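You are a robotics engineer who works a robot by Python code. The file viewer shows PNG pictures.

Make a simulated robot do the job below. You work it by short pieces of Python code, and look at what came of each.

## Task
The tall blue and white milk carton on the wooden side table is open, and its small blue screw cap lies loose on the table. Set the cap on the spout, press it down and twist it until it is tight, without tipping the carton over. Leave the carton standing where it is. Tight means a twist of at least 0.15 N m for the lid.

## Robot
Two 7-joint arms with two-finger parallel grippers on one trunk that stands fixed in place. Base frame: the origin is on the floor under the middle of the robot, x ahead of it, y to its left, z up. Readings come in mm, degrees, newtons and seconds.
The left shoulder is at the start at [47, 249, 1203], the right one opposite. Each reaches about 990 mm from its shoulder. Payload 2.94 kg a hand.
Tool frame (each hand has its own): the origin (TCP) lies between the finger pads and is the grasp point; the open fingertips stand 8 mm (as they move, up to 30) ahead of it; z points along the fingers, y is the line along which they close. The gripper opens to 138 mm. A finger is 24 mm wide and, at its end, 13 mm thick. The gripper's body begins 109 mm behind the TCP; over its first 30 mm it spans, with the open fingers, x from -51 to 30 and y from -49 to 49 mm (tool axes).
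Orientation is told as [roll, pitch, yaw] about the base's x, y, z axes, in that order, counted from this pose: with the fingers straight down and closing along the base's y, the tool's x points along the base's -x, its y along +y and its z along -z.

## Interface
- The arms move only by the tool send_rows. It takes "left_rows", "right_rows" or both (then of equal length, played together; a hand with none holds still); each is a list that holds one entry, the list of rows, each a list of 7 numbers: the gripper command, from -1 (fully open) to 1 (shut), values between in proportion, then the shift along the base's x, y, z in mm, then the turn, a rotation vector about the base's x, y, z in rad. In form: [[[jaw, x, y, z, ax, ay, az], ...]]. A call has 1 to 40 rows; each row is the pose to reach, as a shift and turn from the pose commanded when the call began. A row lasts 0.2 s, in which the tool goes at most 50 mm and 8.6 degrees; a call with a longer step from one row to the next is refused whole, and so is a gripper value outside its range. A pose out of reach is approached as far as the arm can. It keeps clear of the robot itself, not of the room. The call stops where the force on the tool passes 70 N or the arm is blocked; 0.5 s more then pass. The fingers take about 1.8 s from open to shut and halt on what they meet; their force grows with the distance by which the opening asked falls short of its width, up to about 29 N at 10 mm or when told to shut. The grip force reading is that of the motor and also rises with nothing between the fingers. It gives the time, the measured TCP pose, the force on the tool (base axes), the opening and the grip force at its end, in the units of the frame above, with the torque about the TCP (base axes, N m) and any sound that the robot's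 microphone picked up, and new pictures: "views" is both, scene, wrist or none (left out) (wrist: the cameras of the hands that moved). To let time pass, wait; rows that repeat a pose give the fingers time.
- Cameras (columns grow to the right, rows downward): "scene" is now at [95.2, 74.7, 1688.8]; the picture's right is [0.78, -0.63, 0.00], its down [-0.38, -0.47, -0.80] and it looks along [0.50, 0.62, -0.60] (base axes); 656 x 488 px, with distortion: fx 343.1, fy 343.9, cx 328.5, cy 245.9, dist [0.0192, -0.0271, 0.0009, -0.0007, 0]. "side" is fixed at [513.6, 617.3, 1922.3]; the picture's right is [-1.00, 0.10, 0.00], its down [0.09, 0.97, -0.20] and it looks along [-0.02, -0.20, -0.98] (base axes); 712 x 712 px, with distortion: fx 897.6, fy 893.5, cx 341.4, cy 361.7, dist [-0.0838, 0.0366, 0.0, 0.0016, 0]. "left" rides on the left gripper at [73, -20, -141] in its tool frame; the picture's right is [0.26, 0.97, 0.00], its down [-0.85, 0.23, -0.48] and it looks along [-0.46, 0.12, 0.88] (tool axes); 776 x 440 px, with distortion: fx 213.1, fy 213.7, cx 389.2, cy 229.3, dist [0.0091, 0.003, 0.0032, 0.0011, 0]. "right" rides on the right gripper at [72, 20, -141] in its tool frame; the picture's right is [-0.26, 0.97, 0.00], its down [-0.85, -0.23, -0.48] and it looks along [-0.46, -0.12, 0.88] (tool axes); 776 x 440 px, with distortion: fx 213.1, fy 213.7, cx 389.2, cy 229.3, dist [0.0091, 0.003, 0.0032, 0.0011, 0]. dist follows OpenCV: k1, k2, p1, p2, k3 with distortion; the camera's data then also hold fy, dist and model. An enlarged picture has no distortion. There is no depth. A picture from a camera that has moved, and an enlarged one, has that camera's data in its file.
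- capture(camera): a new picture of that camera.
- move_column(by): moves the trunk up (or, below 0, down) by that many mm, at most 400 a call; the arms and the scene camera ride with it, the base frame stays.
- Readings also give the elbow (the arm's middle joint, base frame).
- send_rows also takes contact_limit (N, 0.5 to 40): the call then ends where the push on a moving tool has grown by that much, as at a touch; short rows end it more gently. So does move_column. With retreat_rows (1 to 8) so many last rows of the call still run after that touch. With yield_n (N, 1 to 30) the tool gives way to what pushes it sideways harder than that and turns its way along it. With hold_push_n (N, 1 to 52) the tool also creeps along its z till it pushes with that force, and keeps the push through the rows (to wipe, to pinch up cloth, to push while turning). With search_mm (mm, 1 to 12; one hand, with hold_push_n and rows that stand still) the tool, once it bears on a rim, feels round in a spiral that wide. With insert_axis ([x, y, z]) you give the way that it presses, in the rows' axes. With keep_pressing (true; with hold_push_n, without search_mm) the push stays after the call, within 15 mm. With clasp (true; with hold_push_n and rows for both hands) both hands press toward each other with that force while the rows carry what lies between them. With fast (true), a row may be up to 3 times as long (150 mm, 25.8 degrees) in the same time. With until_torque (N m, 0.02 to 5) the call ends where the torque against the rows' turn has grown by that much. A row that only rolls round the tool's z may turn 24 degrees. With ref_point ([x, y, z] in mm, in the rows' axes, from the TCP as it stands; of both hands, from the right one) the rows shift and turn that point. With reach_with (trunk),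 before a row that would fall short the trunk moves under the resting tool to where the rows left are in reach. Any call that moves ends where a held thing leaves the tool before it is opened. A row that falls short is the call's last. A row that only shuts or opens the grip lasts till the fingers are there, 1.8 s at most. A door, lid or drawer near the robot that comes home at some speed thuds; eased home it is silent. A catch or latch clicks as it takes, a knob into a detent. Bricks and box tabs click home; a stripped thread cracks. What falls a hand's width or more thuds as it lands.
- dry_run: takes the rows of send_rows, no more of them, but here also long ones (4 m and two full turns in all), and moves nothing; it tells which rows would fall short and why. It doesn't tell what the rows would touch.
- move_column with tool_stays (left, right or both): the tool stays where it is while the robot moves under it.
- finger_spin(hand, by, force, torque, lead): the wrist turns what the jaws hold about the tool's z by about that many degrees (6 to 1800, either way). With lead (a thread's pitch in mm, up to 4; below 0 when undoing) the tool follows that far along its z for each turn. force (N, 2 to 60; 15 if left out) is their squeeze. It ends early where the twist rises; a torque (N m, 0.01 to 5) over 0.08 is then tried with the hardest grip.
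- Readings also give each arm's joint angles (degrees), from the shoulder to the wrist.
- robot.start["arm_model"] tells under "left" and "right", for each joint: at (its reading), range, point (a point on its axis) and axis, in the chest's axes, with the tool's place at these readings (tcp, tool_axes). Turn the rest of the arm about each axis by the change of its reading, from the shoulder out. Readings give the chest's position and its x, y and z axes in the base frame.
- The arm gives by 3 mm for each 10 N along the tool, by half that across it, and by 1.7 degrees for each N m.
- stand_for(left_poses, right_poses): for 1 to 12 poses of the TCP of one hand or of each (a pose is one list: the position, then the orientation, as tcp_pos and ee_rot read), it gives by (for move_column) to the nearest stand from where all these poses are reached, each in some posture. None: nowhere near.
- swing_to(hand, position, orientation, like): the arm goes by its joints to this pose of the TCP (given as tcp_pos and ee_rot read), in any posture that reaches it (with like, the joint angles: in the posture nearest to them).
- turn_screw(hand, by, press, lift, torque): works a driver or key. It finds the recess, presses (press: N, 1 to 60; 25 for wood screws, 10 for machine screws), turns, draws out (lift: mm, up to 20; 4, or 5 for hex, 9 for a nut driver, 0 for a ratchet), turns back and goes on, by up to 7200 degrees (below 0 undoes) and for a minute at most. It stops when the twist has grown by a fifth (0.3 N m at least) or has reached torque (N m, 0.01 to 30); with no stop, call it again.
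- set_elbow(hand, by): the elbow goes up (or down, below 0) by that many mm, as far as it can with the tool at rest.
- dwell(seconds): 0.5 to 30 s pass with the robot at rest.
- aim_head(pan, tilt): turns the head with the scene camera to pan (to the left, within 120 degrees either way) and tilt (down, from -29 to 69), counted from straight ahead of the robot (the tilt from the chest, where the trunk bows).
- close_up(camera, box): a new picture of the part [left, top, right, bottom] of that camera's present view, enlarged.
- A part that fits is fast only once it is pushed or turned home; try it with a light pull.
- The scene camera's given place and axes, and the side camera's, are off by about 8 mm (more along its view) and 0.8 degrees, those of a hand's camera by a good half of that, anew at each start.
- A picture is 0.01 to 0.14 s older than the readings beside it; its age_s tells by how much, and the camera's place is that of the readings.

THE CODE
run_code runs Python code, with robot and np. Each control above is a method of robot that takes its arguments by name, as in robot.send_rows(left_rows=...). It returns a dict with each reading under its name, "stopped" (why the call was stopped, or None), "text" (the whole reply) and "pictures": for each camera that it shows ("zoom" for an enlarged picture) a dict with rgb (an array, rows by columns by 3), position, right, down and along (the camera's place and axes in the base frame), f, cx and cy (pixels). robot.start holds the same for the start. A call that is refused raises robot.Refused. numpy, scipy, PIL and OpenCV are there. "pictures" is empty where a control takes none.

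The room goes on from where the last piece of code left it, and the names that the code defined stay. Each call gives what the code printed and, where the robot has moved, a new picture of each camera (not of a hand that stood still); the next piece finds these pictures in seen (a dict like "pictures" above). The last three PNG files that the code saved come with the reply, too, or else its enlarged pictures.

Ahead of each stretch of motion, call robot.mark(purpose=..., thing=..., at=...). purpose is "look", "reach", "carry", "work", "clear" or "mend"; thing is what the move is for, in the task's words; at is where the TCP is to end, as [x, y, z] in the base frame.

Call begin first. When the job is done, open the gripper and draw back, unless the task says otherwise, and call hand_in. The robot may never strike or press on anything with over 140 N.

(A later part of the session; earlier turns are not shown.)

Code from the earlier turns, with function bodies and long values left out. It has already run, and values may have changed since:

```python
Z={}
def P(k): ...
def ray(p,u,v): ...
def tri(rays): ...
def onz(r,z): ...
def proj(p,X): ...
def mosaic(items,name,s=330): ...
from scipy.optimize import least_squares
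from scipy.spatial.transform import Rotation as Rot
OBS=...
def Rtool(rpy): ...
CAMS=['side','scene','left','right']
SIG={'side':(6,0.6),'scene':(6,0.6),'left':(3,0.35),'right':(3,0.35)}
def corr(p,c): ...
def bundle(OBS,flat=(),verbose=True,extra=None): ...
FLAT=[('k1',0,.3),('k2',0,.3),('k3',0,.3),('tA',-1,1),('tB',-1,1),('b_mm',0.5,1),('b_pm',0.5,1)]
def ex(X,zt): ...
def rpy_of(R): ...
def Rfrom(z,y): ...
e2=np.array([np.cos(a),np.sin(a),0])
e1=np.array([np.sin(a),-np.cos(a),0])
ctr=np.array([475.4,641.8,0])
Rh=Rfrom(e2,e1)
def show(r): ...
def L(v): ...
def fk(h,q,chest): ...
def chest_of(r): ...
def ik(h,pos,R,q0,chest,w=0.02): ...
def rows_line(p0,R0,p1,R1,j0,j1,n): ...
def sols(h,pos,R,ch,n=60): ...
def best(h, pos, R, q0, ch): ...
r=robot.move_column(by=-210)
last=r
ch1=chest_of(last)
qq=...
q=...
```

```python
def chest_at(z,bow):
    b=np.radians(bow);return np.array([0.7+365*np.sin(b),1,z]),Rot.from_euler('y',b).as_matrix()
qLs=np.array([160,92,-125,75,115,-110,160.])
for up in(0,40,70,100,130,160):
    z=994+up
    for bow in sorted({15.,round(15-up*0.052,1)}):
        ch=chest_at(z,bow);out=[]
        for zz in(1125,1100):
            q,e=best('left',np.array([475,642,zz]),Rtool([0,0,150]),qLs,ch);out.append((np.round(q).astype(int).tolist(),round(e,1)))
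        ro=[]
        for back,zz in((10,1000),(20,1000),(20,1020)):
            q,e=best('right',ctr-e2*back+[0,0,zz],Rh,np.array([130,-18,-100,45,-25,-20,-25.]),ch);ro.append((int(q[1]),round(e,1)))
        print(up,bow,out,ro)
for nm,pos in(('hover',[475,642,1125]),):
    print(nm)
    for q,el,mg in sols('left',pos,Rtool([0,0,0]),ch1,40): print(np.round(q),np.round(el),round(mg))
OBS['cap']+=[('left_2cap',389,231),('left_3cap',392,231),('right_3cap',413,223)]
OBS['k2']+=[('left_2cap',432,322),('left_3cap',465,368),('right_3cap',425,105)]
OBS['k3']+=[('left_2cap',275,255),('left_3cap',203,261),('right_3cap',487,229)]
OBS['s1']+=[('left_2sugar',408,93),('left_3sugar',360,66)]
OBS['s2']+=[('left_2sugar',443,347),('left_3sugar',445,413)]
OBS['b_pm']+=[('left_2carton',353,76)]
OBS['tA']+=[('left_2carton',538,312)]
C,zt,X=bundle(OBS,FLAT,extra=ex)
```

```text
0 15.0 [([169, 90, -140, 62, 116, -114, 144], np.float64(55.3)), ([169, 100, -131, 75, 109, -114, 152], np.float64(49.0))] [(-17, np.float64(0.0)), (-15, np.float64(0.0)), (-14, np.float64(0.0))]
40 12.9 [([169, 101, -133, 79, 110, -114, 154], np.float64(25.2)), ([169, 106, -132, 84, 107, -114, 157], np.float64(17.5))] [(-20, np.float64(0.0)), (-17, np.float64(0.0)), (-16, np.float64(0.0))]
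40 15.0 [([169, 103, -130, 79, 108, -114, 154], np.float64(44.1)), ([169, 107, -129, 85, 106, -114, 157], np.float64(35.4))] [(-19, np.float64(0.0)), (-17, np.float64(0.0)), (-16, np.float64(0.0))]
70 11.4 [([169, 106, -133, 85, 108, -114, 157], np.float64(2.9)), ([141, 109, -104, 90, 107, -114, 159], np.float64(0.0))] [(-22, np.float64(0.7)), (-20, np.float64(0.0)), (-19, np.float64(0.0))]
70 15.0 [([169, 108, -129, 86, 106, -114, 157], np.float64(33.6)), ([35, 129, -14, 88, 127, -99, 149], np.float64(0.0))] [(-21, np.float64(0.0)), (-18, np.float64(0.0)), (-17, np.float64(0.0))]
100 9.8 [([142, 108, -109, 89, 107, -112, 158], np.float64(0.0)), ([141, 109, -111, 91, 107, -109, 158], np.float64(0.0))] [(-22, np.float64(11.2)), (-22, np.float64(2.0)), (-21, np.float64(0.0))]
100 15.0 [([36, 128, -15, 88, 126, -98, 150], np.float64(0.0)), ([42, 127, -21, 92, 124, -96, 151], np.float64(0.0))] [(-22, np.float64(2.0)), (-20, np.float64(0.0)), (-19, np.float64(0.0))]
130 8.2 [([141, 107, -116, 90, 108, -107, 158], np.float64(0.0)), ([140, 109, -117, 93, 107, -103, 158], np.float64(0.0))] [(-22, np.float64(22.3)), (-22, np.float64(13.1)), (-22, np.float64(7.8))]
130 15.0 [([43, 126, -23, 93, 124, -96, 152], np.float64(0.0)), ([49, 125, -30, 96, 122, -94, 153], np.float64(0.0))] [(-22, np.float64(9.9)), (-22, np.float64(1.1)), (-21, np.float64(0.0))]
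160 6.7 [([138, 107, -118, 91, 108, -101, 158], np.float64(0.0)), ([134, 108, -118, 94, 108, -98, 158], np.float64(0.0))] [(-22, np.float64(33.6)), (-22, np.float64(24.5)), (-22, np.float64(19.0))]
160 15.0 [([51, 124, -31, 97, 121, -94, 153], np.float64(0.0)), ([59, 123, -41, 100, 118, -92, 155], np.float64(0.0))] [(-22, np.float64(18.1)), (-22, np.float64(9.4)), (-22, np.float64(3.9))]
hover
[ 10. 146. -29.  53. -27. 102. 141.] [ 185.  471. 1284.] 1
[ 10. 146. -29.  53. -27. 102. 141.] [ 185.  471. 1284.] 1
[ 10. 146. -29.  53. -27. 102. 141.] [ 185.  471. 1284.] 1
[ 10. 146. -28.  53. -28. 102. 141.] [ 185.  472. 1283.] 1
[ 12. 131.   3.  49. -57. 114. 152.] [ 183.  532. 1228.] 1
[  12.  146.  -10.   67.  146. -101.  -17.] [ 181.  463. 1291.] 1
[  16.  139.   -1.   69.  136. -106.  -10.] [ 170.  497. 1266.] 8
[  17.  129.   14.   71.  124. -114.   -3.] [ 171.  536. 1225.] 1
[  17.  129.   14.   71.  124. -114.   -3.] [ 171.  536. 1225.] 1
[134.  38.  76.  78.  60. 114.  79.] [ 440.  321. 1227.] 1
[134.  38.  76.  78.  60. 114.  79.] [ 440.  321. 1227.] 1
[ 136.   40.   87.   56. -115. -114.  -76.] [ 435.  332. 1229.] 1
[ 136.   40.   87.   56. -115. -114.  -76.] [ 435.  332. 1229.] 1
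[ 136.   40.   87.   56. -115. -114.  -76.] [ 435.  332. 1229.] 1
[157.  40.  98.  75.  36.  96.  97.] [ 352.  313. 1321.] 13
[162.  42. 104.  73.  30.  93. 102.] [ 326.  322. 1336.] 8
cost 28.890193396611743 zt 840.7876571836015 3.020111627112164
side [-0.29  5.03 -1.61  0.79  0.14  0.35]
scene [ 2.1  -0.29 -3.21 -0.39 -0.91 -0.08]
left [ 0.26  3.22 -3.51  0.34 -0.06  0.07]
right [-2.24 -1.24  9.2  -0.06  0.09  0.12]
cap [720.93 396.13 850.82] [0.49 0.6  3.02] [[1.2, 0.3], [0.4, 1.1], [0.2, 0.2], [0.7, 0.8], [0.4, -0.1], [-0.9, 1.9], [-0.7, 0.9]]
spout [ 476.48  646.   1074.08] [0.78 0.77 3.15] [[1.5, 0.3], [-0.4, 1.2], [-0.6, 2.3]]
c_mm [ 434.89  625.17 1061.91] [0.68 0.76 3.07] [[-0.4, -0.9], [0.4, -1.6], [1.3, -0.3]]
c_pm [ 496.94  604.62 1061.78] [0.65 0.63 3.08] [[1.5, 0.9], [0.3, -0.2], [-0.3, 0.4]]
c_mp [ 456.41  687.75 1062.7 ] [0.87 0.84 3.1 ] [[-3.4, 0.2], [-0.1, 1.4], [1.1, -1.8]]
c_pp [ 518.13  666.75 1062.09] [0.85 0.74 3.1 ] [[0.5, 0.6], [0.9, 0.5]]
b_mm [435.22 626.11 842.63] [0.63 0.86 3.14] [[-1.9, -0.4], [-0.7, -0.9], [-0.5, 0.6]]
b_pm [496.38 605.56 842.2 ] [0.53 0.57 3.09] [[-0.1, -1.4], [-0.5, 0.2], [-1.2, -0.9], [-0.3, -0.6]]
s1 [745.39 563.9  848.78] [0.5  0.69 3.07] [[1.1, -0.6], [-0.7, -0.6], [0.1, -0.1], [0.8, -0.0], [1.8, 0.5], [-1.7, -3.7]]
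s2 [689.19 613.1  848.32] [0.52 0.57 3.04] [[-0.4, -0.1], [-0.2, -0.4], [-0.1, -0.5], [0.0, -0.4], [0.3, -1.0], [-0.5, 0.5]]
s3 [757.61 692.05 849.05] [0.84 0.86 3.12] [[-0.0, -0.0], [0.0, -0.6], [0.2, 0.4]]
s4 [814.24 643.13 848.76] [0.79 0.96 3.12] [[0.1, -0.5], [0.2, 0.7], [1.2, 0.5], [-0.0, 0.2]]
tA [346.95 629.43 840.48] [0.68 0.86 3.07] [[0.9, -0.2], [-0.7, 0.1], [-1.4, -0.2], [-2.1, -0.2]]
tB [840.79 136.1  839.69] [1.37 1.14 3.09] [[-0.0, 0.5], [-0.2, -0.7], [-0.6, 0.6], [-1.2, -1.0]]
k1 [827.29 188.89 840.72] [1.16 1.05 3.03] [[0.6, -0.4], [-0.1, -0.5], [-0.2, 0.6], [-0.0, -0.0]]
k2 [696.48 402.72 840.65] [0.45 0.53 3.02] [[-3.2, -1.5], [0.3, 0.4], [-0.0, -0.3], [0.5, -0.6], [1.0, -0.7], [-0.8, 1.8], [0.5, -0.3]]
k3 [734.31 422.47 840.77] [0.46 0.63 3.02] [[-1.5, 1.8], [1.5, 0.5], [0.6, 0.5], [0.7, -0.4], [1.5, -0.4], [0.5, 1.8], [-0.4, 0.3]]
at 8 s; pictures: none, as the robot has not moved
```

```python
def jaw(g): return 1-2*g/138.
def pose(r,h): return np.array(r[h+'_tcp_pos']),Rtool(r[h+'_ee_rot'])
def ease(n): s=np.arange(1,n+1)/n; return s*s*(3-2*s)
def rows_to(r,h,p1,R1,j0,j1,n,jn=None):
    p0,R0=pose(r,h);rv=Rot.from_matrix(R1@R0.T).as_rotvec() if R1 is not None else np.zeros(3)
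    jn=jn or n
    return [L([j0+(j1-j0)*min(1,(i+1)/jn)]+list((np.array(p1)-p0)*s)+list(rv*s)) for i,s in enumerate(ease(n))]
def brief(r,hs=('left','right')):
    print('stopped',r['stopped'],'clock',r['clock'])
    for l in r['text'].split('\n'):
        if not l.startswith(('clock','head','chest axes')) and not any(l.startswith(h+'_') for h in('left','right') if h not in hs): print(l)
tgt=[720.9,396.1,892]
rows=rows_to(last,'left',tgt,None,-1,jaw(42),8,7)
print(robot.dry_run(left_rows=[rows])['text'])
robot.mark(purpose='reach',thing='small blue screw cap',at=tgt)
last=robot.send_rows(left_rows=[rows]);brief(last,('left',))
```

```text
every row is in reach
stopped None clock 11.4
left_tcp_pos: [719.9, 396.7, 891.2]
left_ee_rot: [0.1, 0.1, 125.1]
left_ft_force: [0.5, 0.0, -0.4]
left_wrist_torque: [0.03, -0.03, -0.02]
left_finger_gap: 41.6
left_grasp_force: 0.1
left_joint angles: [102.8, 75.5, -71.5, 86.2, 102.4, -98.0, 160.1]
left_elbow: [381.9, 515.8, 1095.3]
left joints allow a turn about the tool's z of: [330.0, -10.0]
trunk travel left (down, up): [-165.0, 569.0]
chest position: [92.8, -0.3, 993.8]
at 11 s; pictures: scene, left, side
```

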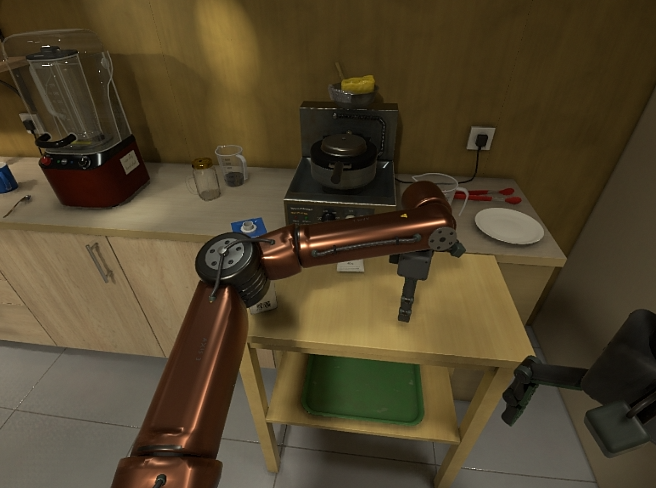

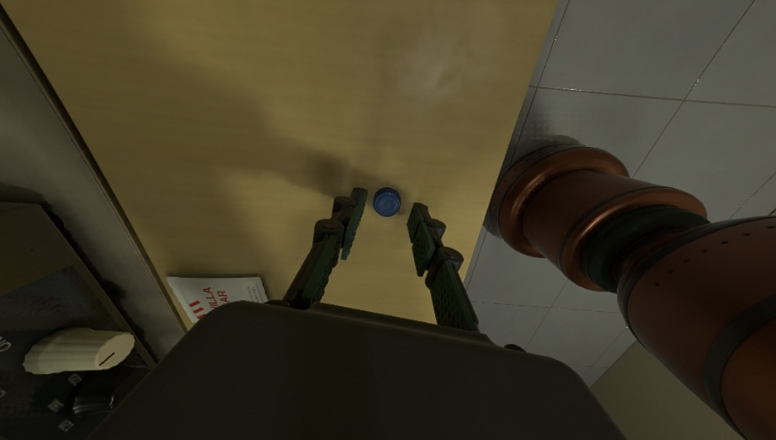

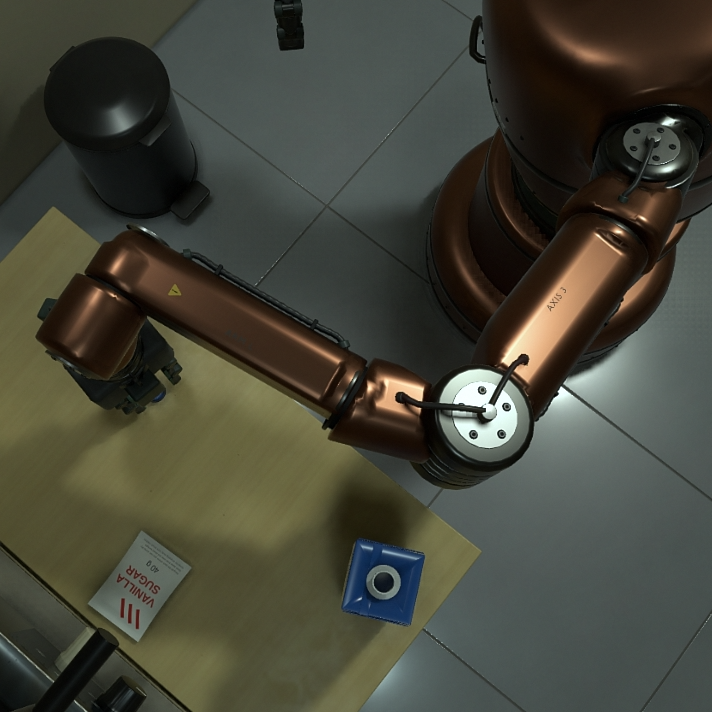

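```python
Z['left_4cap']=robot.close_up(camera='left',box=[325,170,455,244])
Z['right_4cap']=robot.close_up(camera='right',box=[560,180,680,248])
Z['scene_4cap']=robot.close_up(camera='scene',box=[375,288,435,333])
```

```text
at 11 s; pictures: 105_zoom.png, 106_zoom.png, 107_zoom.png
```

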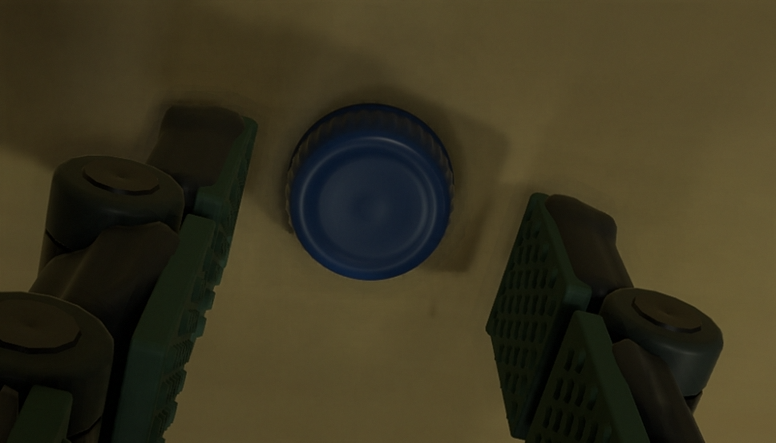

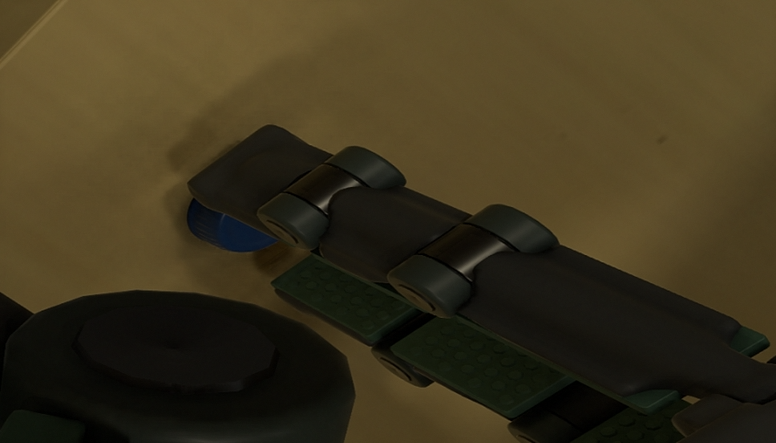

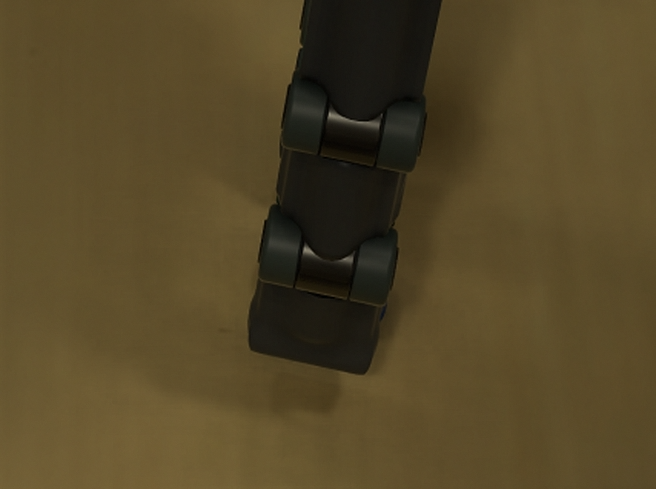

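```python
pL,RL=pose(last,'left')
OBS['cap']+=[('left_4cap',370,203)]
OBS['k2']+=[('left_4cap',433,308)]
OBS['fA']=[('left_4cap',257,122),('right_4cap',271,284)]
C,zt,X=bundle(OBS,FLAT,extra=ex)
pc=corr(P('left_4cap'),C['left'])
print('cap in tool',RL.T@(X['cap']-pL),'fA in tool',RL.T@(X['fA']-pL))
for nm,pp in(('corr',pc),('raw',P('left_4cap'))):
  for ztip in(26,29,32):
    print(nm,ztip,[np.round(RL.T@(onz(ray(pp,u,v),pL[2]-ztip)-pL),1) for u,v in((257,122),(533,193),(486,330))])
```

```text
cost 31.605535746788888 zt 841.0151992540073 2.958029803688194
side [ 0.63  4.81 -1.11  0.78  0.08  0.3 ]
scene [ 1.84 -0.19 -2.55 -0.4  -0.9  -0.15]
left [ 0.3   2.59 -3.19  0.28 -0.07  0.01]
right [-1.57 -0.83  9.13 -0.08  0.07  0.06]
cap [720.99 396.24 851.07] [0.48 0.59 2.96] [[1.4, 0.3], [0.4, 1.0], [0.2, 0.2], [0.9, 0.8], [0.6, 0.0], [-1.5, 4.1], [-0.9, 1.3], [0.5, -1.3]]
spout [ 476.21  645.73 1073.99] [0.76 0.76 3.11] [[1.6, 0.3], [-0.4, 1.2], [-0.7, 2.5]]
c_mm [ 434.69  624.86 1061.82] [0.66 0.74 3.02] [[-0.4, -1.0], [0.4, -1.5], [1.3, -0.1]]
c_pm [ 496.73  604.4  1061.69] [0.63 0.61 3.03] [[1.6, 1.0], [0.3, -0.1], [-0.3, 0.6]]
c_mp [ 456.12  687.42 1062.59] [0.84 0.82 3.05] [[-3.3, 0.2], [-0.1, 1.4], [1.1, -1.7]]
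c_pp [ 517.85  666.51 1062.01] [0.82 0.73 3.05] [[0.5, 0.7], [0.9, 0.5]]
b_mm [435.19 625.72 842.77] [0.61 0.83 3.07] [[-1.9, -0.5], [-0.7, -0.9], [-0.5, 0.4]]
b_pm [496.37 605.33 842.29] [0.52 0.55 3.03] [[-0.1, -1.5], [-0.4, 0.3], [-1.1, -1.0], [-0.1, -0.6]]
s1 [745.34 563.92 848.77] [0.5  0.68 3.  ] [[1.1, -0.7], [-0.7, -0.5], [-0.0, -0.3], [0.6, -0.0], [1.8, 0.3], [-2.5, -2.5]]
s2 [689.12 613.08 848.25] [0.52 0.57 2.99] [[-0.5, -0.0], [-0.2, -0.2], [-0.1, -0.7], [-0.3, -0.4], [0.4, -1.3], [-0.9, 1.3]]
s3 [757.46 692.07 848.99] [0.83 0.85 3.06] [[-0.1, -0.0], [-0.0, -0.8], [0.2, 0.4]]
s4 [814.12 643.21 848.75] [0.79 0.94 3.06] [[0.0, -0.5], [0.2, 0.7], [1.1, 0.3], [0.0, 0.3]]
tA [347.01 629.   840.61] [0.66 0.82 3.01] [[0.9, -0.4], [-0.7, -0.1], [-1.2, -0.2], [-1.8, -0.4]]
tB [841.12 136.43 839.97] [1.33 1.12 3.03] [[-0.1, 0.5], [-0.2, -0.7], [-0.5, 0.6], [-1.1, -1.1]]
k1 [827.58 189.18 840.96] [1.13 1.03 2.97] [[0.6, -0.3], [-0.1, -0.4], [-0.2, 0.6], [-0.1, -0.0]]
k2 [696.54 402.82 840.89] [0.44 0.53 2.95] [[-3.0, -1.3], [0.3, 0.2], [0.0, -0.3], [0.8, -0.6], [1.2, -0.5], [-1.2, 4.0], [0.3, -0.0], [0.5, -1.8]]
k3 [734.35 422.54 840.99] [0.46 0.62 2.96] [[-1.4, 1.6], [1.5, 0.5], [0.5, 0.5], [0.7, -0.4], [1.7, -0.5], [-0.1, 3.6], [-0.8, 0.6]]
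fA [742.69 399.63 855.37] [0.61 0.8  3.01] [[0.6, -2.4], [0.9, -0.7]]
cap in tool [ 0.93 -0.7  40.13] fA in tool [ 10.64 -20.4   35.81]
corr 26 [array([ 13.6, -20.2,  26. ]), array([13.7, 20.1, 26.1]), array([-9.1, 20.2, 26. ])]
corr 29 [array([ 12.6, -20.3,  29. ]), array([12.6, 20.8, 29.1]), array([-10.5,  20.8,  29. ])]
corr 32 [array([ 11.6, -20.3,  32. ]), array([11.6, 21.4, 32.1]), array([-11.9,  21.5,  32. ])]
raw 26 [array([ 14.8, -20.2,  26. ]), array([14.8, 19.2, 26.1]), array([-7.5, 19.3, 26. ])]
raw 29 [array([ 13.7, -20.3,  29. ]), array([13.8, 19.9, 29.1]), array([-8.9, 20. , 29. ])]
raw 32 [array([ 12.7, -20.3,  32. ]), array([12.8, 20.6, 32.1]), array([-10.4,  20.7,  32. ])]
at 11 s; pictures: none, as the robot has not moved
```

```python
d=RL@np.array([0.7,-1.0,0]);j=jaw(42)
zs=[4,8,11,13]+list(np.arange(14,23.1,1.0))
rows=[L([j,d[0]*min(1,z/8),d[1]*min(1,z/8),-z,0,0,0]) for z in zs]
robot.mark(purpose='reach',thing='small blue screw cap',at=L(pL+d+[0,0,-17]))
last=robot.send_rows(left_rows=[rows],contact_limit=2.5);brief(last,('left',))
Z['left_5cap']=robot.close_up(camera='left',box=[325,170,455,244])
```

```text
stopped stopped in row 9 (left hand): the force on the tool changed by as much as was asked; the commanded pose now lies on the row's line, as far along as the tool got clock 13.8
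left_tcp_pos: [719.2, 395.3, 877.3]
left_ee_rot: [0.1, 0.1, 125.1]
left_ft_force: [-0.2, 0.2, -0.3]
left_wrist_torque: [-0.01, 0.0, -0.02]
left_finger_gap: 41.6
left_grasp_force: 0.0
left_joint angles: [101.5, 75.4, -71.6, 87.0, 101.8, -96.7, 160.5]
left_elbow: [383.4, 515.7, 1090.7]
left joints allow a turn about the tool's z of: [330.0, -10.0]
trunk travel left (down, up): [-165.0, 569.0]
chest position: [91.5, 0.5, 994.6]
stopped in row 9 (left hand): the force on the tool changed by as much as was asked; the commanded pose now lies on the row's line, as far along as the tool got
at 14 s; pictures: scene, left, side, 109_zoom.png
```

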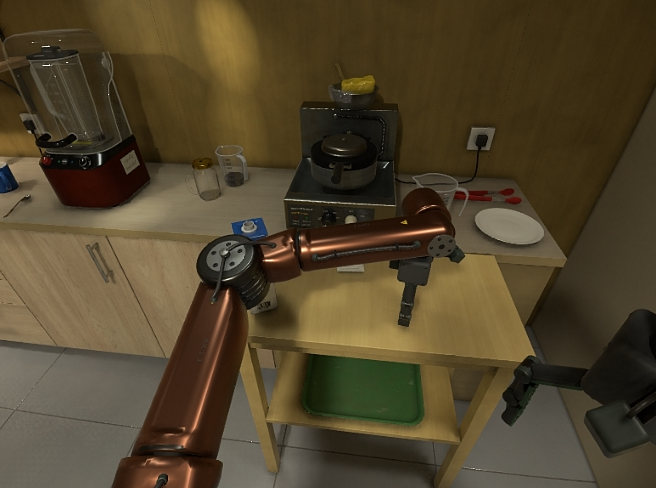

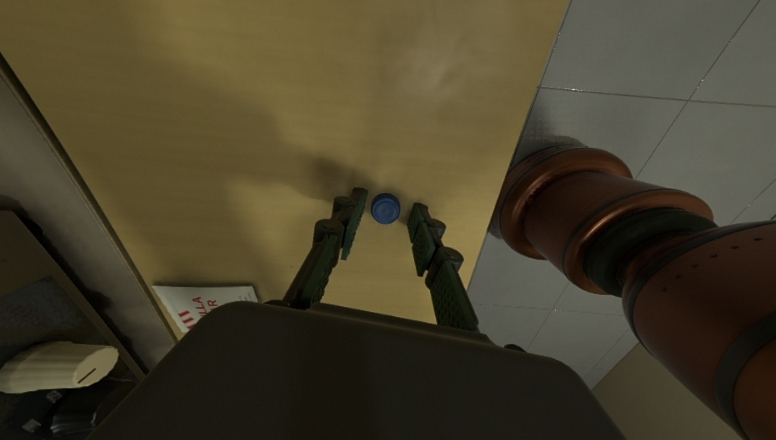

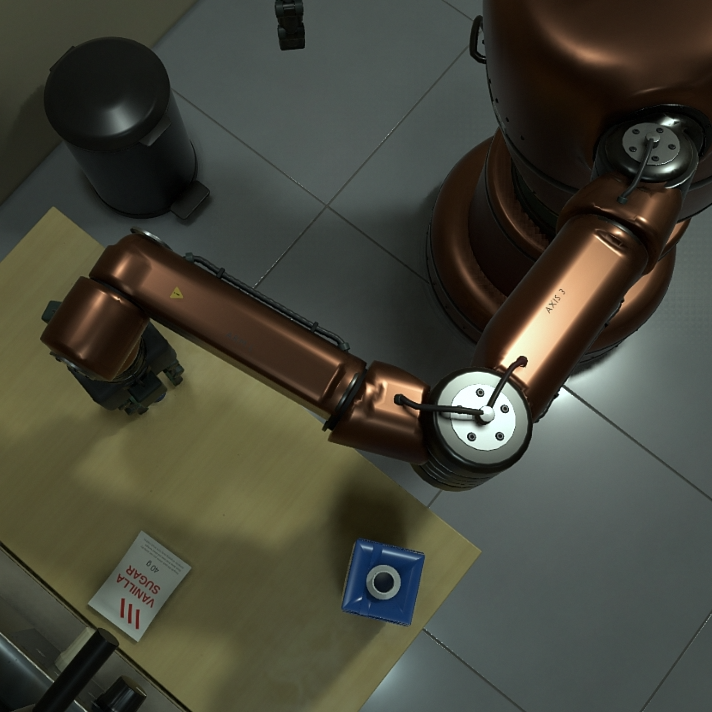

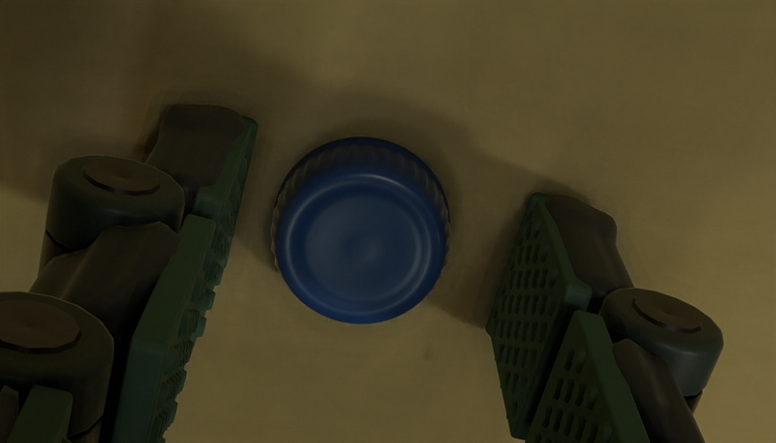

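```python
pL5,RL5=pose(last,'left')
OBS['cap']+=[('left_5cap',360,245)]
OBS['k2']+=[('left_5cap',429,351)]
TIP=29.0
FING=[('left_5cap',pL5,RL5,[12,-21.2,TIP],(257,122)),('left_5cap',pL5,RL5,[12,21.2,TIP],(533,193)),('left_5cap',pL5,RL5,[-12,21.2,TIP],(486,330))]
def bundle2(OBS,flat,extra,verbose=True):
    names=list(OBS)
    X0=[tri([ray(P(k),u,v) for k,u,v in OBS[n]])[0] for n in names]
    def unpack(x):
        return {c:x[6*i:6*i+6] for i,c in enumerate(CAMS)},x[24],{n:x[25+3*i:28+3*i] for i,n in enumerate(names)}
    def res(x):
        C,zt,X=unpack(x);r=[];cache={}
        def cp(k):
            if k not in cache: cache[k]=corr(P(k),C[k.split('_')[0]])
            return cache[k]
        for n in names:
            for k,u,v in OBS[n]:
                p=cp(k);d=np.linalg.norm(X[n]-p['position']);s=np.hypot(1.2,0.4*p['f']/d)
                r+=list((proj(p,X[n])-[u,v])/s)
        for k,p0,R0,xt,uv in FING: r+=list((proj(cp(k),p0+R0@np.array(xt))-uv)/2.5)
        for c in CAMS: r+=list(C[c][:3]/SIG[c][0]/np.array([1,1,1.5]))+list(C[c][3:]/SIG[c][1])
        for n,dz,s in flat: r.append((X[n][2]-zt-dz)/s)
        r.append((zt-(pL5[2]-TIP-0.3))/0.5)
        return np.array(r+extra(X,zt))
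    s=least_squares(res,np.concatenate([np.zeros(24),[845],np.ravel(X0)]),loss='soft_l1',f_scale=2)
    C,zt,X=unpack(s.x)
    if verbose:
        print('cost',s.cost,'zt',zt)
        for c in CAMS: print(c,C[c])
        for n in names: print(n,X[n],[np.round(proj(corr(P(k),C[k.split('_')[0]]),X[n])-[u,v],1).tolist() for k,u,v in OBS[n]])
        print([np.round(proj(corr(P(k),C[k.split('_')[0]]),p0+R0@np.array(xt))-uv,1) for k,p0,R0,xt,uv in FING])
    return C,zt,X
C,zt,X=bundle2(OBS,FLAT,ex)
pc=corr(P('left_5cap'),C['left'])
print('cap in tool',RL5.T@(X['cap']-pL5))
print('tips',[np.round(RL5.T@(onz(ray(pc,u,v),zt)-pL5),1) for u,v in((257,122),(533,193),(486,330))])
pts=np.array([(RL5.T@(onz(ray(pc,u,v),zt+0.7)-pL5))[:2] for u,v in((360,137),(451,222),(273,215),(300,160),(423,161))])
s=least_squares(lambda c:np.linalg.norm(pts-c[:2],axis=1)-c[2],[0,0,13]);print('cap foot',s.x,s.fun)
```

```text
cost 34.515243656463085 zt 847.2024319194355
side [ 1.48  3.48 -7.61  0.78  0.03  0.31]
scene [ 0.84 -3.83 -6.84 -0.34 -0.85 -0.18]
left [ 0.45  4.59 -8.76  0.21 -0.09  0.  ]
right [-2.35  2.23  3.87 -0.09  0.1   0.07]
cap [721.34 396.08 856.94] [[0.9, 0.9], [0.5, 1.1], [0.3, 0.4], [0.8, 0.7], [0.5, -0.7], [-2.2, 5.3], [-1.2, 1.2], [-0.4, 0.1], [2.2, -0.4]]
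spout [ 476.04  645.77 1079.78] [[1.9, 0.4], [-0.5, 1.3], [-0.7, 2.6]]
c_mm [ 434.52  624.85 1067.58] [[-0.3, -1.1], [0.5, -1.5], [1.1, 0.1]]
c_pm [ 496.61  604.42 1067.46] [[1.7, 1.2], [0.3, -0.0], [-0.4, 0.8]]
c_mp [ 456.    687.51 1068.29] [[-3.4, 0.3], [-0.2, 1.5], [1.0, -1.4]]
c_pp [ 517.77  666.58 1067.79] [[0.6, 0.8], [0.9, 0.6]]
b_mm [435.22 625.58 848.76] [[-1.9, -0.6], [-0.8, -0.8], [-0.6, 0.3]]
b_pm [496.46 605.27 848.3 ] [[-0.2, -1.7], [-0.4, 0.4], [-1.0, -1.2], [0.2, -1.0]]
s1 [745.67 563.85 854.72] [[0.9, -0.6], [-0.7, -0.2], [-0.1, -0.2], [0.4, -0.1], [1.7, -0.1], [-2.6, -1.6]]
s2 [689.4  613.06 854.22] [[-0.7, 0.1], [-0.3, -0.1], [-0.1, -0.5], [-0.4, -0.4], [0.4, -1.6], [-0.9, 1.8]]
s3 [757.74 692.08 855.08] [[-0.1, -0.1], [0.0, -0.7], [0.2, 0.4]]
s4 [814.45 643.16 854.9 ] [[-0.1, -0.6], [-0.0, 0.9], [1.1, 0.4], [0.1, 0.3]]
tA [347.   628.91 846.66] [[1.1, -0.8], [-0.9, -0.6], [-0.8, -0.1], [-1.4, -0.9]]
tB [841.43 136.04 846.11] [[0.1, 0.6], [-0.1, -0.8], [-0.5, 0.6], [-1.1, -1.0]]
k1 [827.85 188.82 847.14] [[0.8, -0.4], [0.0, -0.5], [-0.2, 0.6], [0.0, 0.0]]
k2 [696.83 402.59 846.96] [[-3.4, -1.6], [0.6, 0.1], [-0.2, 0.1], [0.9, -0.6], [1.5, -1.1], [-1.2, 5.3], [0.6, 0.2], [0.2, -0.2], [0.8, -0.3]]
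k3 [734.61 422.32 847.1 ] [[-1.4, 1.2], [1.7, 0.5], [0.4, 0.6], [0.9, -0.5], [2.0, -1.0], [-0.2, 5.2], [-0.5, 0.7]]
fA [743.09 399.27 861.41] [[0.4, -1.4], [0.5, -0.4]]
[array([ 1., -1.]), array([-0.9, -1.2]), array([-1. , -1.8])]
cap in tool [ 0.55 -2.23 20.36]
tips [array([ 11.5, -21.3,  30.1]), array([11.5, 21.6, 30.2]), array([-12.8,  21.7,  30.1])]
cap foot [ 0.23 -2.35 13.65] [ 0.05  0.03 -0.02  0.01 -0.07]
at 14 s; pictures: none, as the robot has not moved
```

```python
d=RL5@np.array([0.8,-2.3,0])+[0,0,2.2]
rows=[L([jaw(42),d[0]*.5,d[1]*.5,d[2]*.8,0,0,0]),L([jaw(37),*d,0,0,0]),L([jaw(33),*d,0,0,0]),L([1,*d,0,0,0])]
robot.mark(purpose='reach',thing='small blue screw cap',at=L(pL5+d))
last=robot.send_rows(left_rows=[rows]);brief(last,('left',))
Z['left_6cap']=robot.close_up(camera='left',box=[325,170,455,244])
Z['right_6cap']=robot.close_up(camera='right',box=[560,180,650,231])
```

```text
stopped None clock 16.1
left_tcp_pos: [722.8, 396.2, 879.7]
left_ee_rot: [0.3, 0.0, 125.1]
left_ft_force: [0.2, -0.3, 1.5]
left_mean force: [-0.03, 0.06, 0.27]
left_wrist_torque: [0.01, 0.01, -0.02]
left_finger_gap: 27.5
left_grasp_force: 29.1
left_joint angles: [101.6, 74.7, -71.5, 85.4, 101.7, -97.1, 159.7]
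left_elbow: [387.2, 510.2, 1088.7]
left joints allow a turn about the tool's z of: [330.0, -10.0]
trunk travel left (down, up): [-165.0, 569.0]
chest position: [91.5, 0.4, 994.7]
at 16 s; pictures: scene, left, side, 112_zoom.png, 113_zoom.png
```

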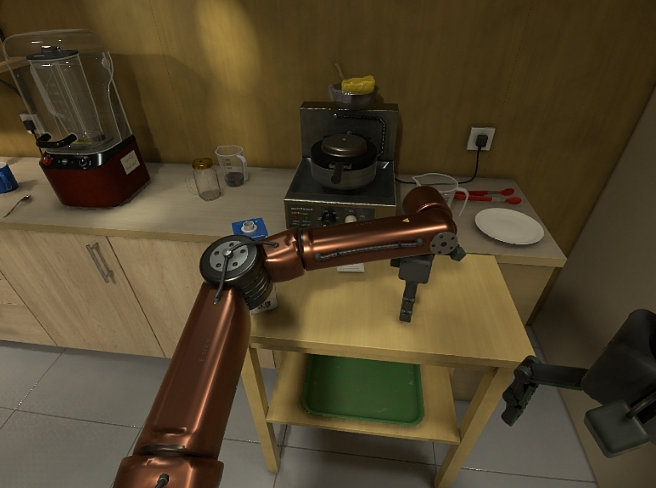

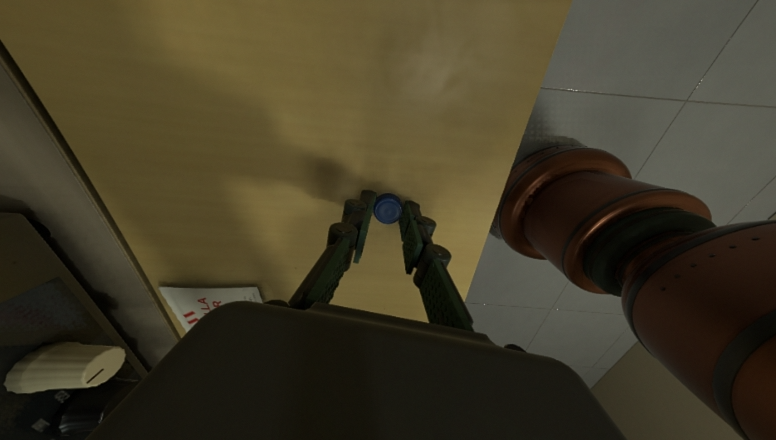

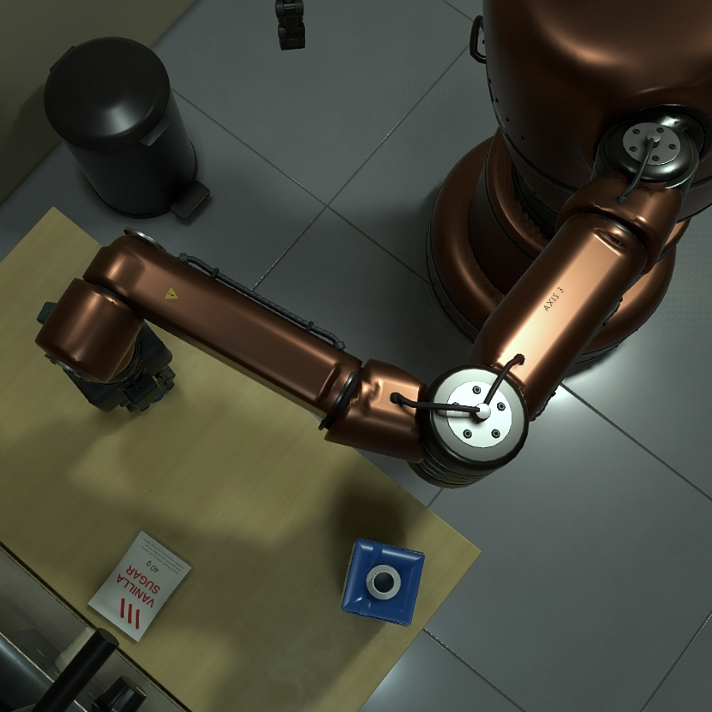

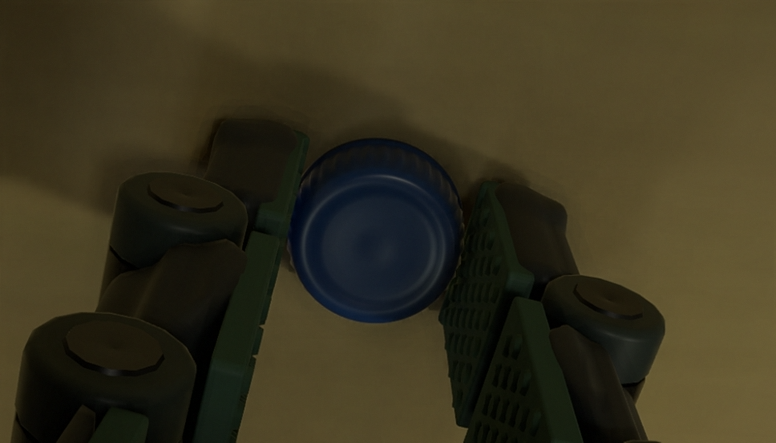

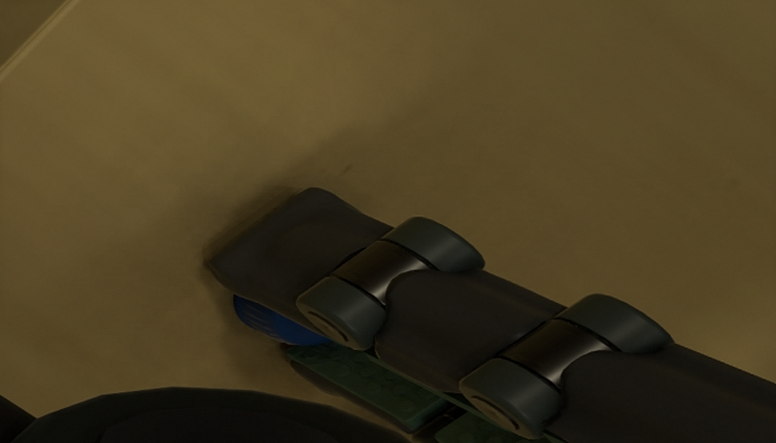

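```python
pL6,RL6=pose(last,'left')
SP=X['spout'].copy();print(SP)
cm=[X[k][:2] for k in('c_mm','c_pm','c_pp','c_mp')];cc=np.mean(cm,0)
d1=(cm[1]-cm[0]+cm[2]-cm[3]);d2=(cm[3]-cm[0]+cm[2]-cm[1]);print(cc,np.degrees(np.arctan2(d1[1],d1[0])),np.degrees(np.arctan2(d2[1],d2[0])),np.linalg.norm(d1)/2,np.linalg.norm(d2)/2)
def path_rows(p0,R0,pts,Rs,jaws): return [L([j]+list(np.array(p)-p0)+list(Rot.from_matrix(R@R0.T).as_rotvec())) for p,R,j in zip(pts,Rs,jaws)]
def bez(ctrl,s):
    c=[np.array(x,float) for x in ctrl]
    while len(c)>1: c=[a+(b-a)*s for a,b in zip(c[:-1],c[1:])]
    return c[0]
hov=np.array([SP[0],SP[1],1127.])
ss=ease(20)
pts=[bez([pL6,pL6+[0,0,200],[600,520,1135],hov],s) for s in ss]
Rs=[Rtool([0,0,125+15*s]) for s in ss]
print(robot.dry_run(left_rows=[path_rows(pL6,RL6,pts,Rs,[1]*20)])['text'])
pR,RR=pose(last,'right');ctr=np.array([cc[0],cc[1],0])
gr=ctr-e2*25+[0,0,1010];pre=ctr-e2*110+[0,0,1010]
rv=Rot.from_matrix(Rh@RR.T).as_rotvec();print(np.degrees(np.linalg.norm(rv)))
pts=[bez([pR,ctr-e2*330+[0,0,1030],gr],s) for s in ease(24)]
Rs=[Rot.from_rotvec(rv*min(1,(i+1)/16)).as_matrix()@RR for i in range(24)]
print(robot.dry_run(right_rows=[path_rows(pR,RR,pts,Rs,[-1]*24)])['text'])
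for back in(15,25,35):
    pr=L(list(ctr-e2*back+[0,0,1015])+list(rpy_of(Rh)))
    print(back,robot.stand_for(right_poses=[pr]*2,left_poses=[L([*hov,0,0,140]),L([SP[0],SP[1],1100,0,0,140])])['text'],robot.stand_for(right_poses=[pr])['text'])
```

```text
[ 476.04  645.77 1079.78]
[476.23 645.84] -18.465593490341178 71.1382363947472 65.29759623505399 65.95030580791429
left hand would fall short: row 15, 16, 17, 18, 19, 20 (row 15: joint 1, 6 at its end (1 is at the shoulder); short by 5.0 mm and 0.0 degrees; another posture of the arm reaches the last pose; with reach_with the robot looks for a place from which the rows are in reach)
131.41377955833292
right hand would fall short: row 15, 16, 17, 18, 19, 20, 21, 22, 23, 24 (row 15: the arm would meet the other arm; short by 39.0 mm and 9.0 degrees; the last pose is in reach with the trunk moved by 50.0 mm; with reach_with the robot looks for a place from which the rows are in reach)
15 by: None by: None
25 by: 100.0 by: 100.0
35 by: 100.0 by: 100.0
at 16 s; pictures: scene, side
```

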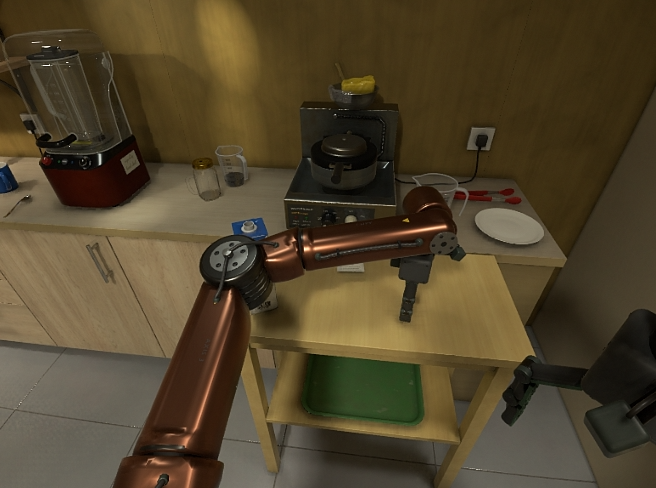

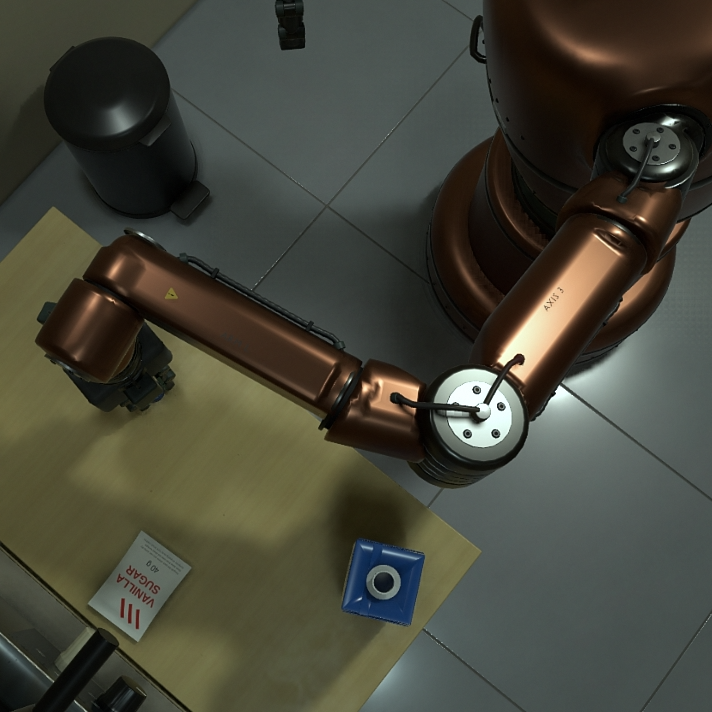

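```python
robot.mark(purpose='carry',thing='small blue screw cap',at=L(pL6+[0,0,95]))
last=robot.move_column(by=95);print(last['text'])
Z['left_7cap']=robot.close_up(camera='left',box=[325,170,455,244])
```

```text
clock: 17.9
left_tcp_pos: [722.9, 396.9, 972.3]
left_ee_rot: [0.0, 0.0, 125.0]
left_ft_force: [0.4, 0.4, -0.7]
left_wrist_torque: [-0.02, 0.0, 0.03]
left_finger_gap: 27.5
left_grasp_force: 29.0
left_joint angles: [82.5, 60.5, -44.6, 74.9, 83.9, -110.7, 155.7]
left_elbow: [394.0, 476.6, 1111.3]
right_tcp_pos: [510.3, 24.0, 1204.7]
right_ee_rot: [-0.1, -0.4, -0.1]
right_ft_force: [0.1, -0.1, -0.1]
right_wrist_torque: [0.0, -0.02, 0.01]
right_finger_gap: 138.1
right_grasp_force: 0.0
right_joint angles: [124.7, 37.6, -63.6, 68.7, -67.5, 115.2, -113.2]
right_elbow: [422.1, -272.2, 1304.5]
trunk travel left (down, up): [-260.0, 474.0]
chest position: [56.7, 0.6, 1088.5]
chest axes: [[0.9876, -0.0001, -0.1571], [0.0, 1.0, -0.0008], [0.1571, 0.0008, 0.9876]]
head pan, tilt: [51.1, 37.0]
at 18 s; pictures: scene, right, left, side, 125_zoom.png
```

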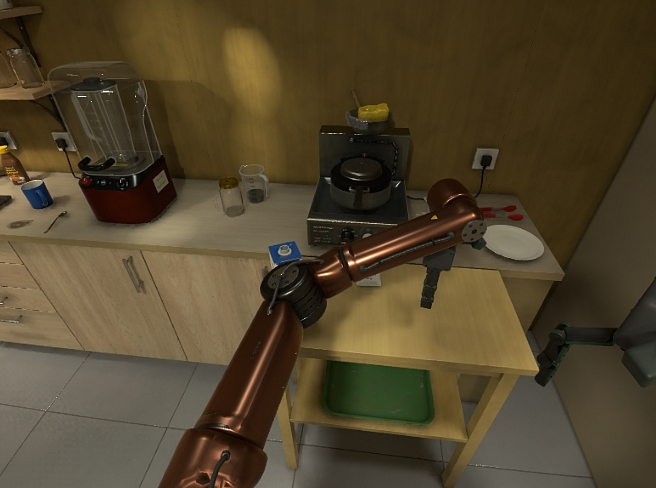

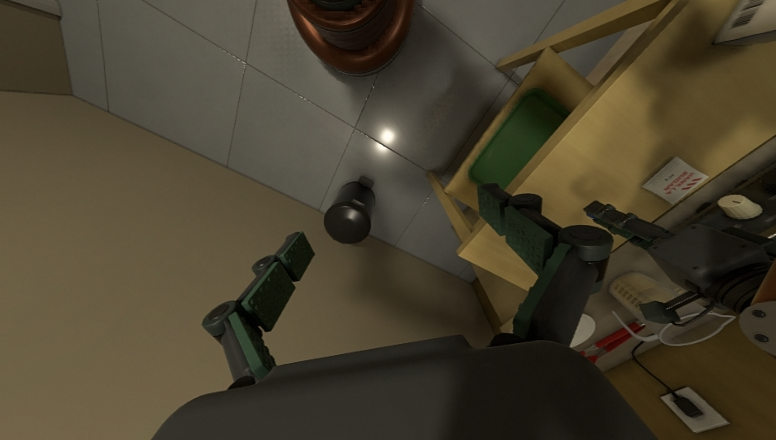

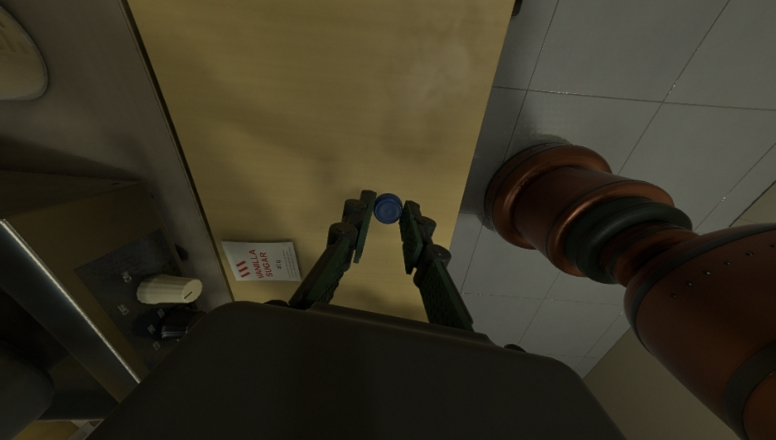

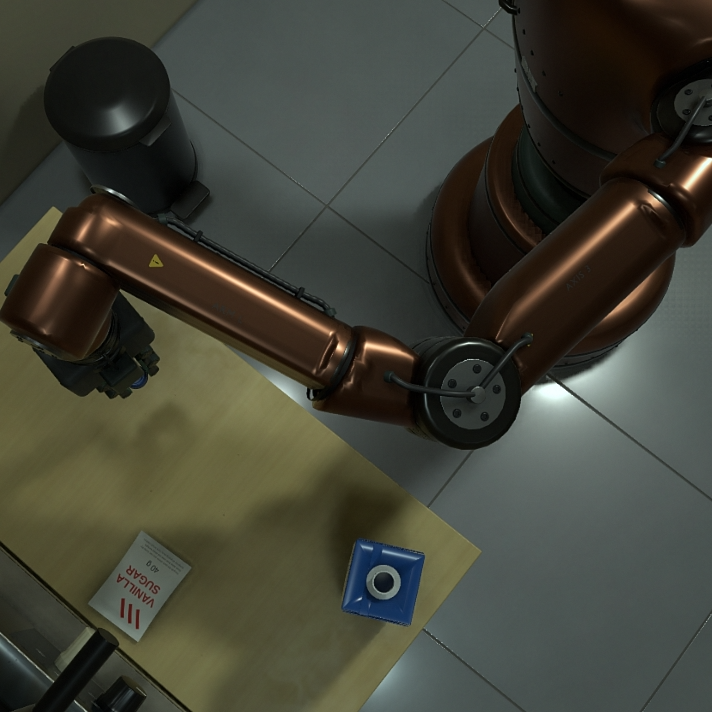

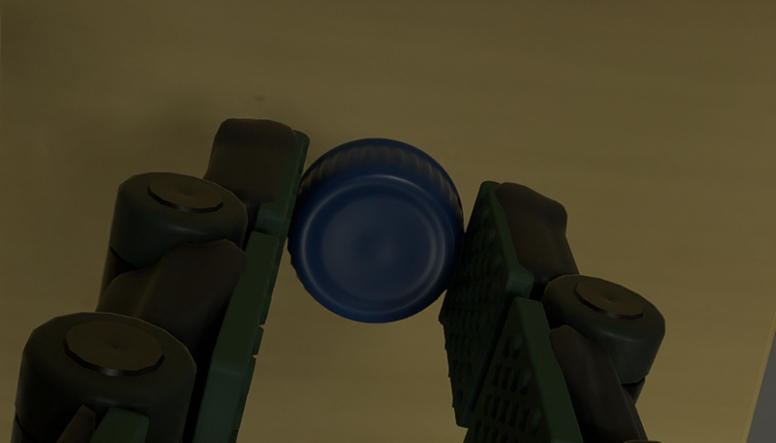

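```python
ch2=chest_of(last);pL7,RL7=pose(last,'left');pR,RR=pose(last,'right')
a=np.radians(71.35);e2=np.array([np.cos(a),np.sin(a),0]);e1=np.array([np.sin(a),-np.cos(a),0])
def Rhold(tilt,az=0):
    t=np.radians(tilt);R=Rfrom(e2*np.cos(t)+np.array([0,0,-np.sin(t)]),e1)
    return Rot.from_euler('z',az,degrees=True).as_matrix()@R
for back in(20,28,35):
    for z,tilt in((1000,0),(1000,8),(1000,14),(1020,0),(1020,8),(1020,14),(1035,6)):
        q,e=best('right',ctr-e2*back+[0,0,z],Rhold(tilt),np.array([125,-18,-100,40,-40,-15,-10.]),ch2);print(back,z,tilt,np.round(q),round(e,1),np.round(fk('right',q,ch2)[2][3]))
def both(N,endL,yawL,endR,RendR,lagR=0,jR=-1):
    ss=ease(N)
    nL=int(N*0.75);sL=np.concatenate([ease(nL),np.ones(N-nL)])
    ptsL=[bez([pL7,pL7+[-20,20,150],[590,535,1135],endL],s) for s in sL]
    RsL=[Rtool([0,0,125+(yawL-125)*s]) for s in sL]
    rv=Rot.from_matrix(RendR@RR.T).as_rotvec()
    ptsR=[bez([pR,[420,200,1060],ctr-e2*300+[0,0,endR[2]+10],endR],s) for s in ss]
    nr=int(N*.8);sr=np.concatenate([0.5*ease(nr)+0.5*np.arange(1,nr+1)/nr,np.ones(N-nr)])
    RsR=[Rot.from_rotvec(rv*s).as_matrix()@RR for s in sr]
    return path_rows(pL7,RL7,ptsL,RsL,[1]*N),path_rows(pR,RR,ptsR,RsR,list(-1+(jR+1)*ss))
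for back,z,tilt in((28,1015,0),(28,1015,8)):
    rl,rr=both(30,hov,140,ctr-e2*back+[0,0,z],Rhold(tilt))
    print(robot.dry_run(left_rows=[rl],right_rows=[rr])['text'])
```

```text
20 1000 0 [ 113.  -22. -101.   38.  -46.  -21.  -17.] 6.6 [ 349.   41. 1089.]
20 1000 8 [ 117.  -22. -102.   38.  -31.  -13.  -26.] 0.0 [ 345.   46. 1108.]
20 1000 14 [ 120.  -22. -103.   42.   -7.  -11.  -47.] 0.0 [ 344.   47. 1124.]
20 1020 0 [ 116.  -22. -101.   37.  -44.  -20.  -16.] 1.7 [ 346.   45. 1102.]
20 1020 8 [ 120.  -21. -102.   40.  -27.  -13.  -28.] 0.0 [ 346.   45. 1124.]
20 1020 14 [ 123.  -20. -103.   44.   -3.  -10.  -48.] 0.0 [ 344.   46. 1140.]
20 1035 6 [ 121.  -21. -102.   40.  -30.  -14.  -24.] 0.0 [ 346.   44. 1131.]
28 1000 0 [ 113.  -22. -101.   39.  -44.  -22.  -18.] 0.0 [ 351.   40. 1088.]
28 1000 8 [ 117.  -20. -102.   43.  -27.  -16.  -31.] 0.0 [ 354.   38. 1114.]
28 1000 14 [ 121.  -20. -103.   46.   -7.  -13.  -47.] 0.0 [ 351.   39. 1132.]
28 1020 0 [ 116.  -21. -101.   41.  -41.  -22.  -19.] 0.0 [ 353.   38. 1105.]
28 1020 8 [ 120.  -19. -102.   45.  -24.  -16.  -31.] 0.0 [ 354.   37. 1131.]
28 1020 14 [ 123.  -18. -103.   48.   -4.  -12.  -47.] 0.0 [ 351.   39. 1149.]
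28 1035 6 [ 121.  -19. -102.   45.  -26.  -17.  -28.] 0.0 [ 355.   36. 1137.]
35 1000 0 [ 112.  -21. -101.   43.  -42.  -23.  -22.] 0.0 [ 359.   33. 1091.]
35 1000 8 [ 117.  -19. -102.   47.  -24.  -18.  -33.] 0.0 [ 361.   32. 1119.]
35 1000 14 [ 121.  -18. -103.   50.   -7.  -15.  -47.] 0.0 [ 357.   33. 1138.]
35 1020 0 [ 115.  -19. -101.   45.  -38.  -23.  -23.] 0.0 [ 360.   32. 1108.]
35 1020 8 [ 120.  -18. -102.   48.  -22.  -18.  -34.] 0.0 [ 361.   31. 1136.]
35 1020 14 [ 124.  -17. -103.   51.   -4.  -14.  -47.] 0.0 [ 356.   32. 1155.]
35 1035 6 [ 121.  -17. -102.   49.  -24.  -19.  -31.] 0.0 [ 361.   30. 1142.]
every row is in reach
every row is in reach
at 18 s; pictures: scene, side
```

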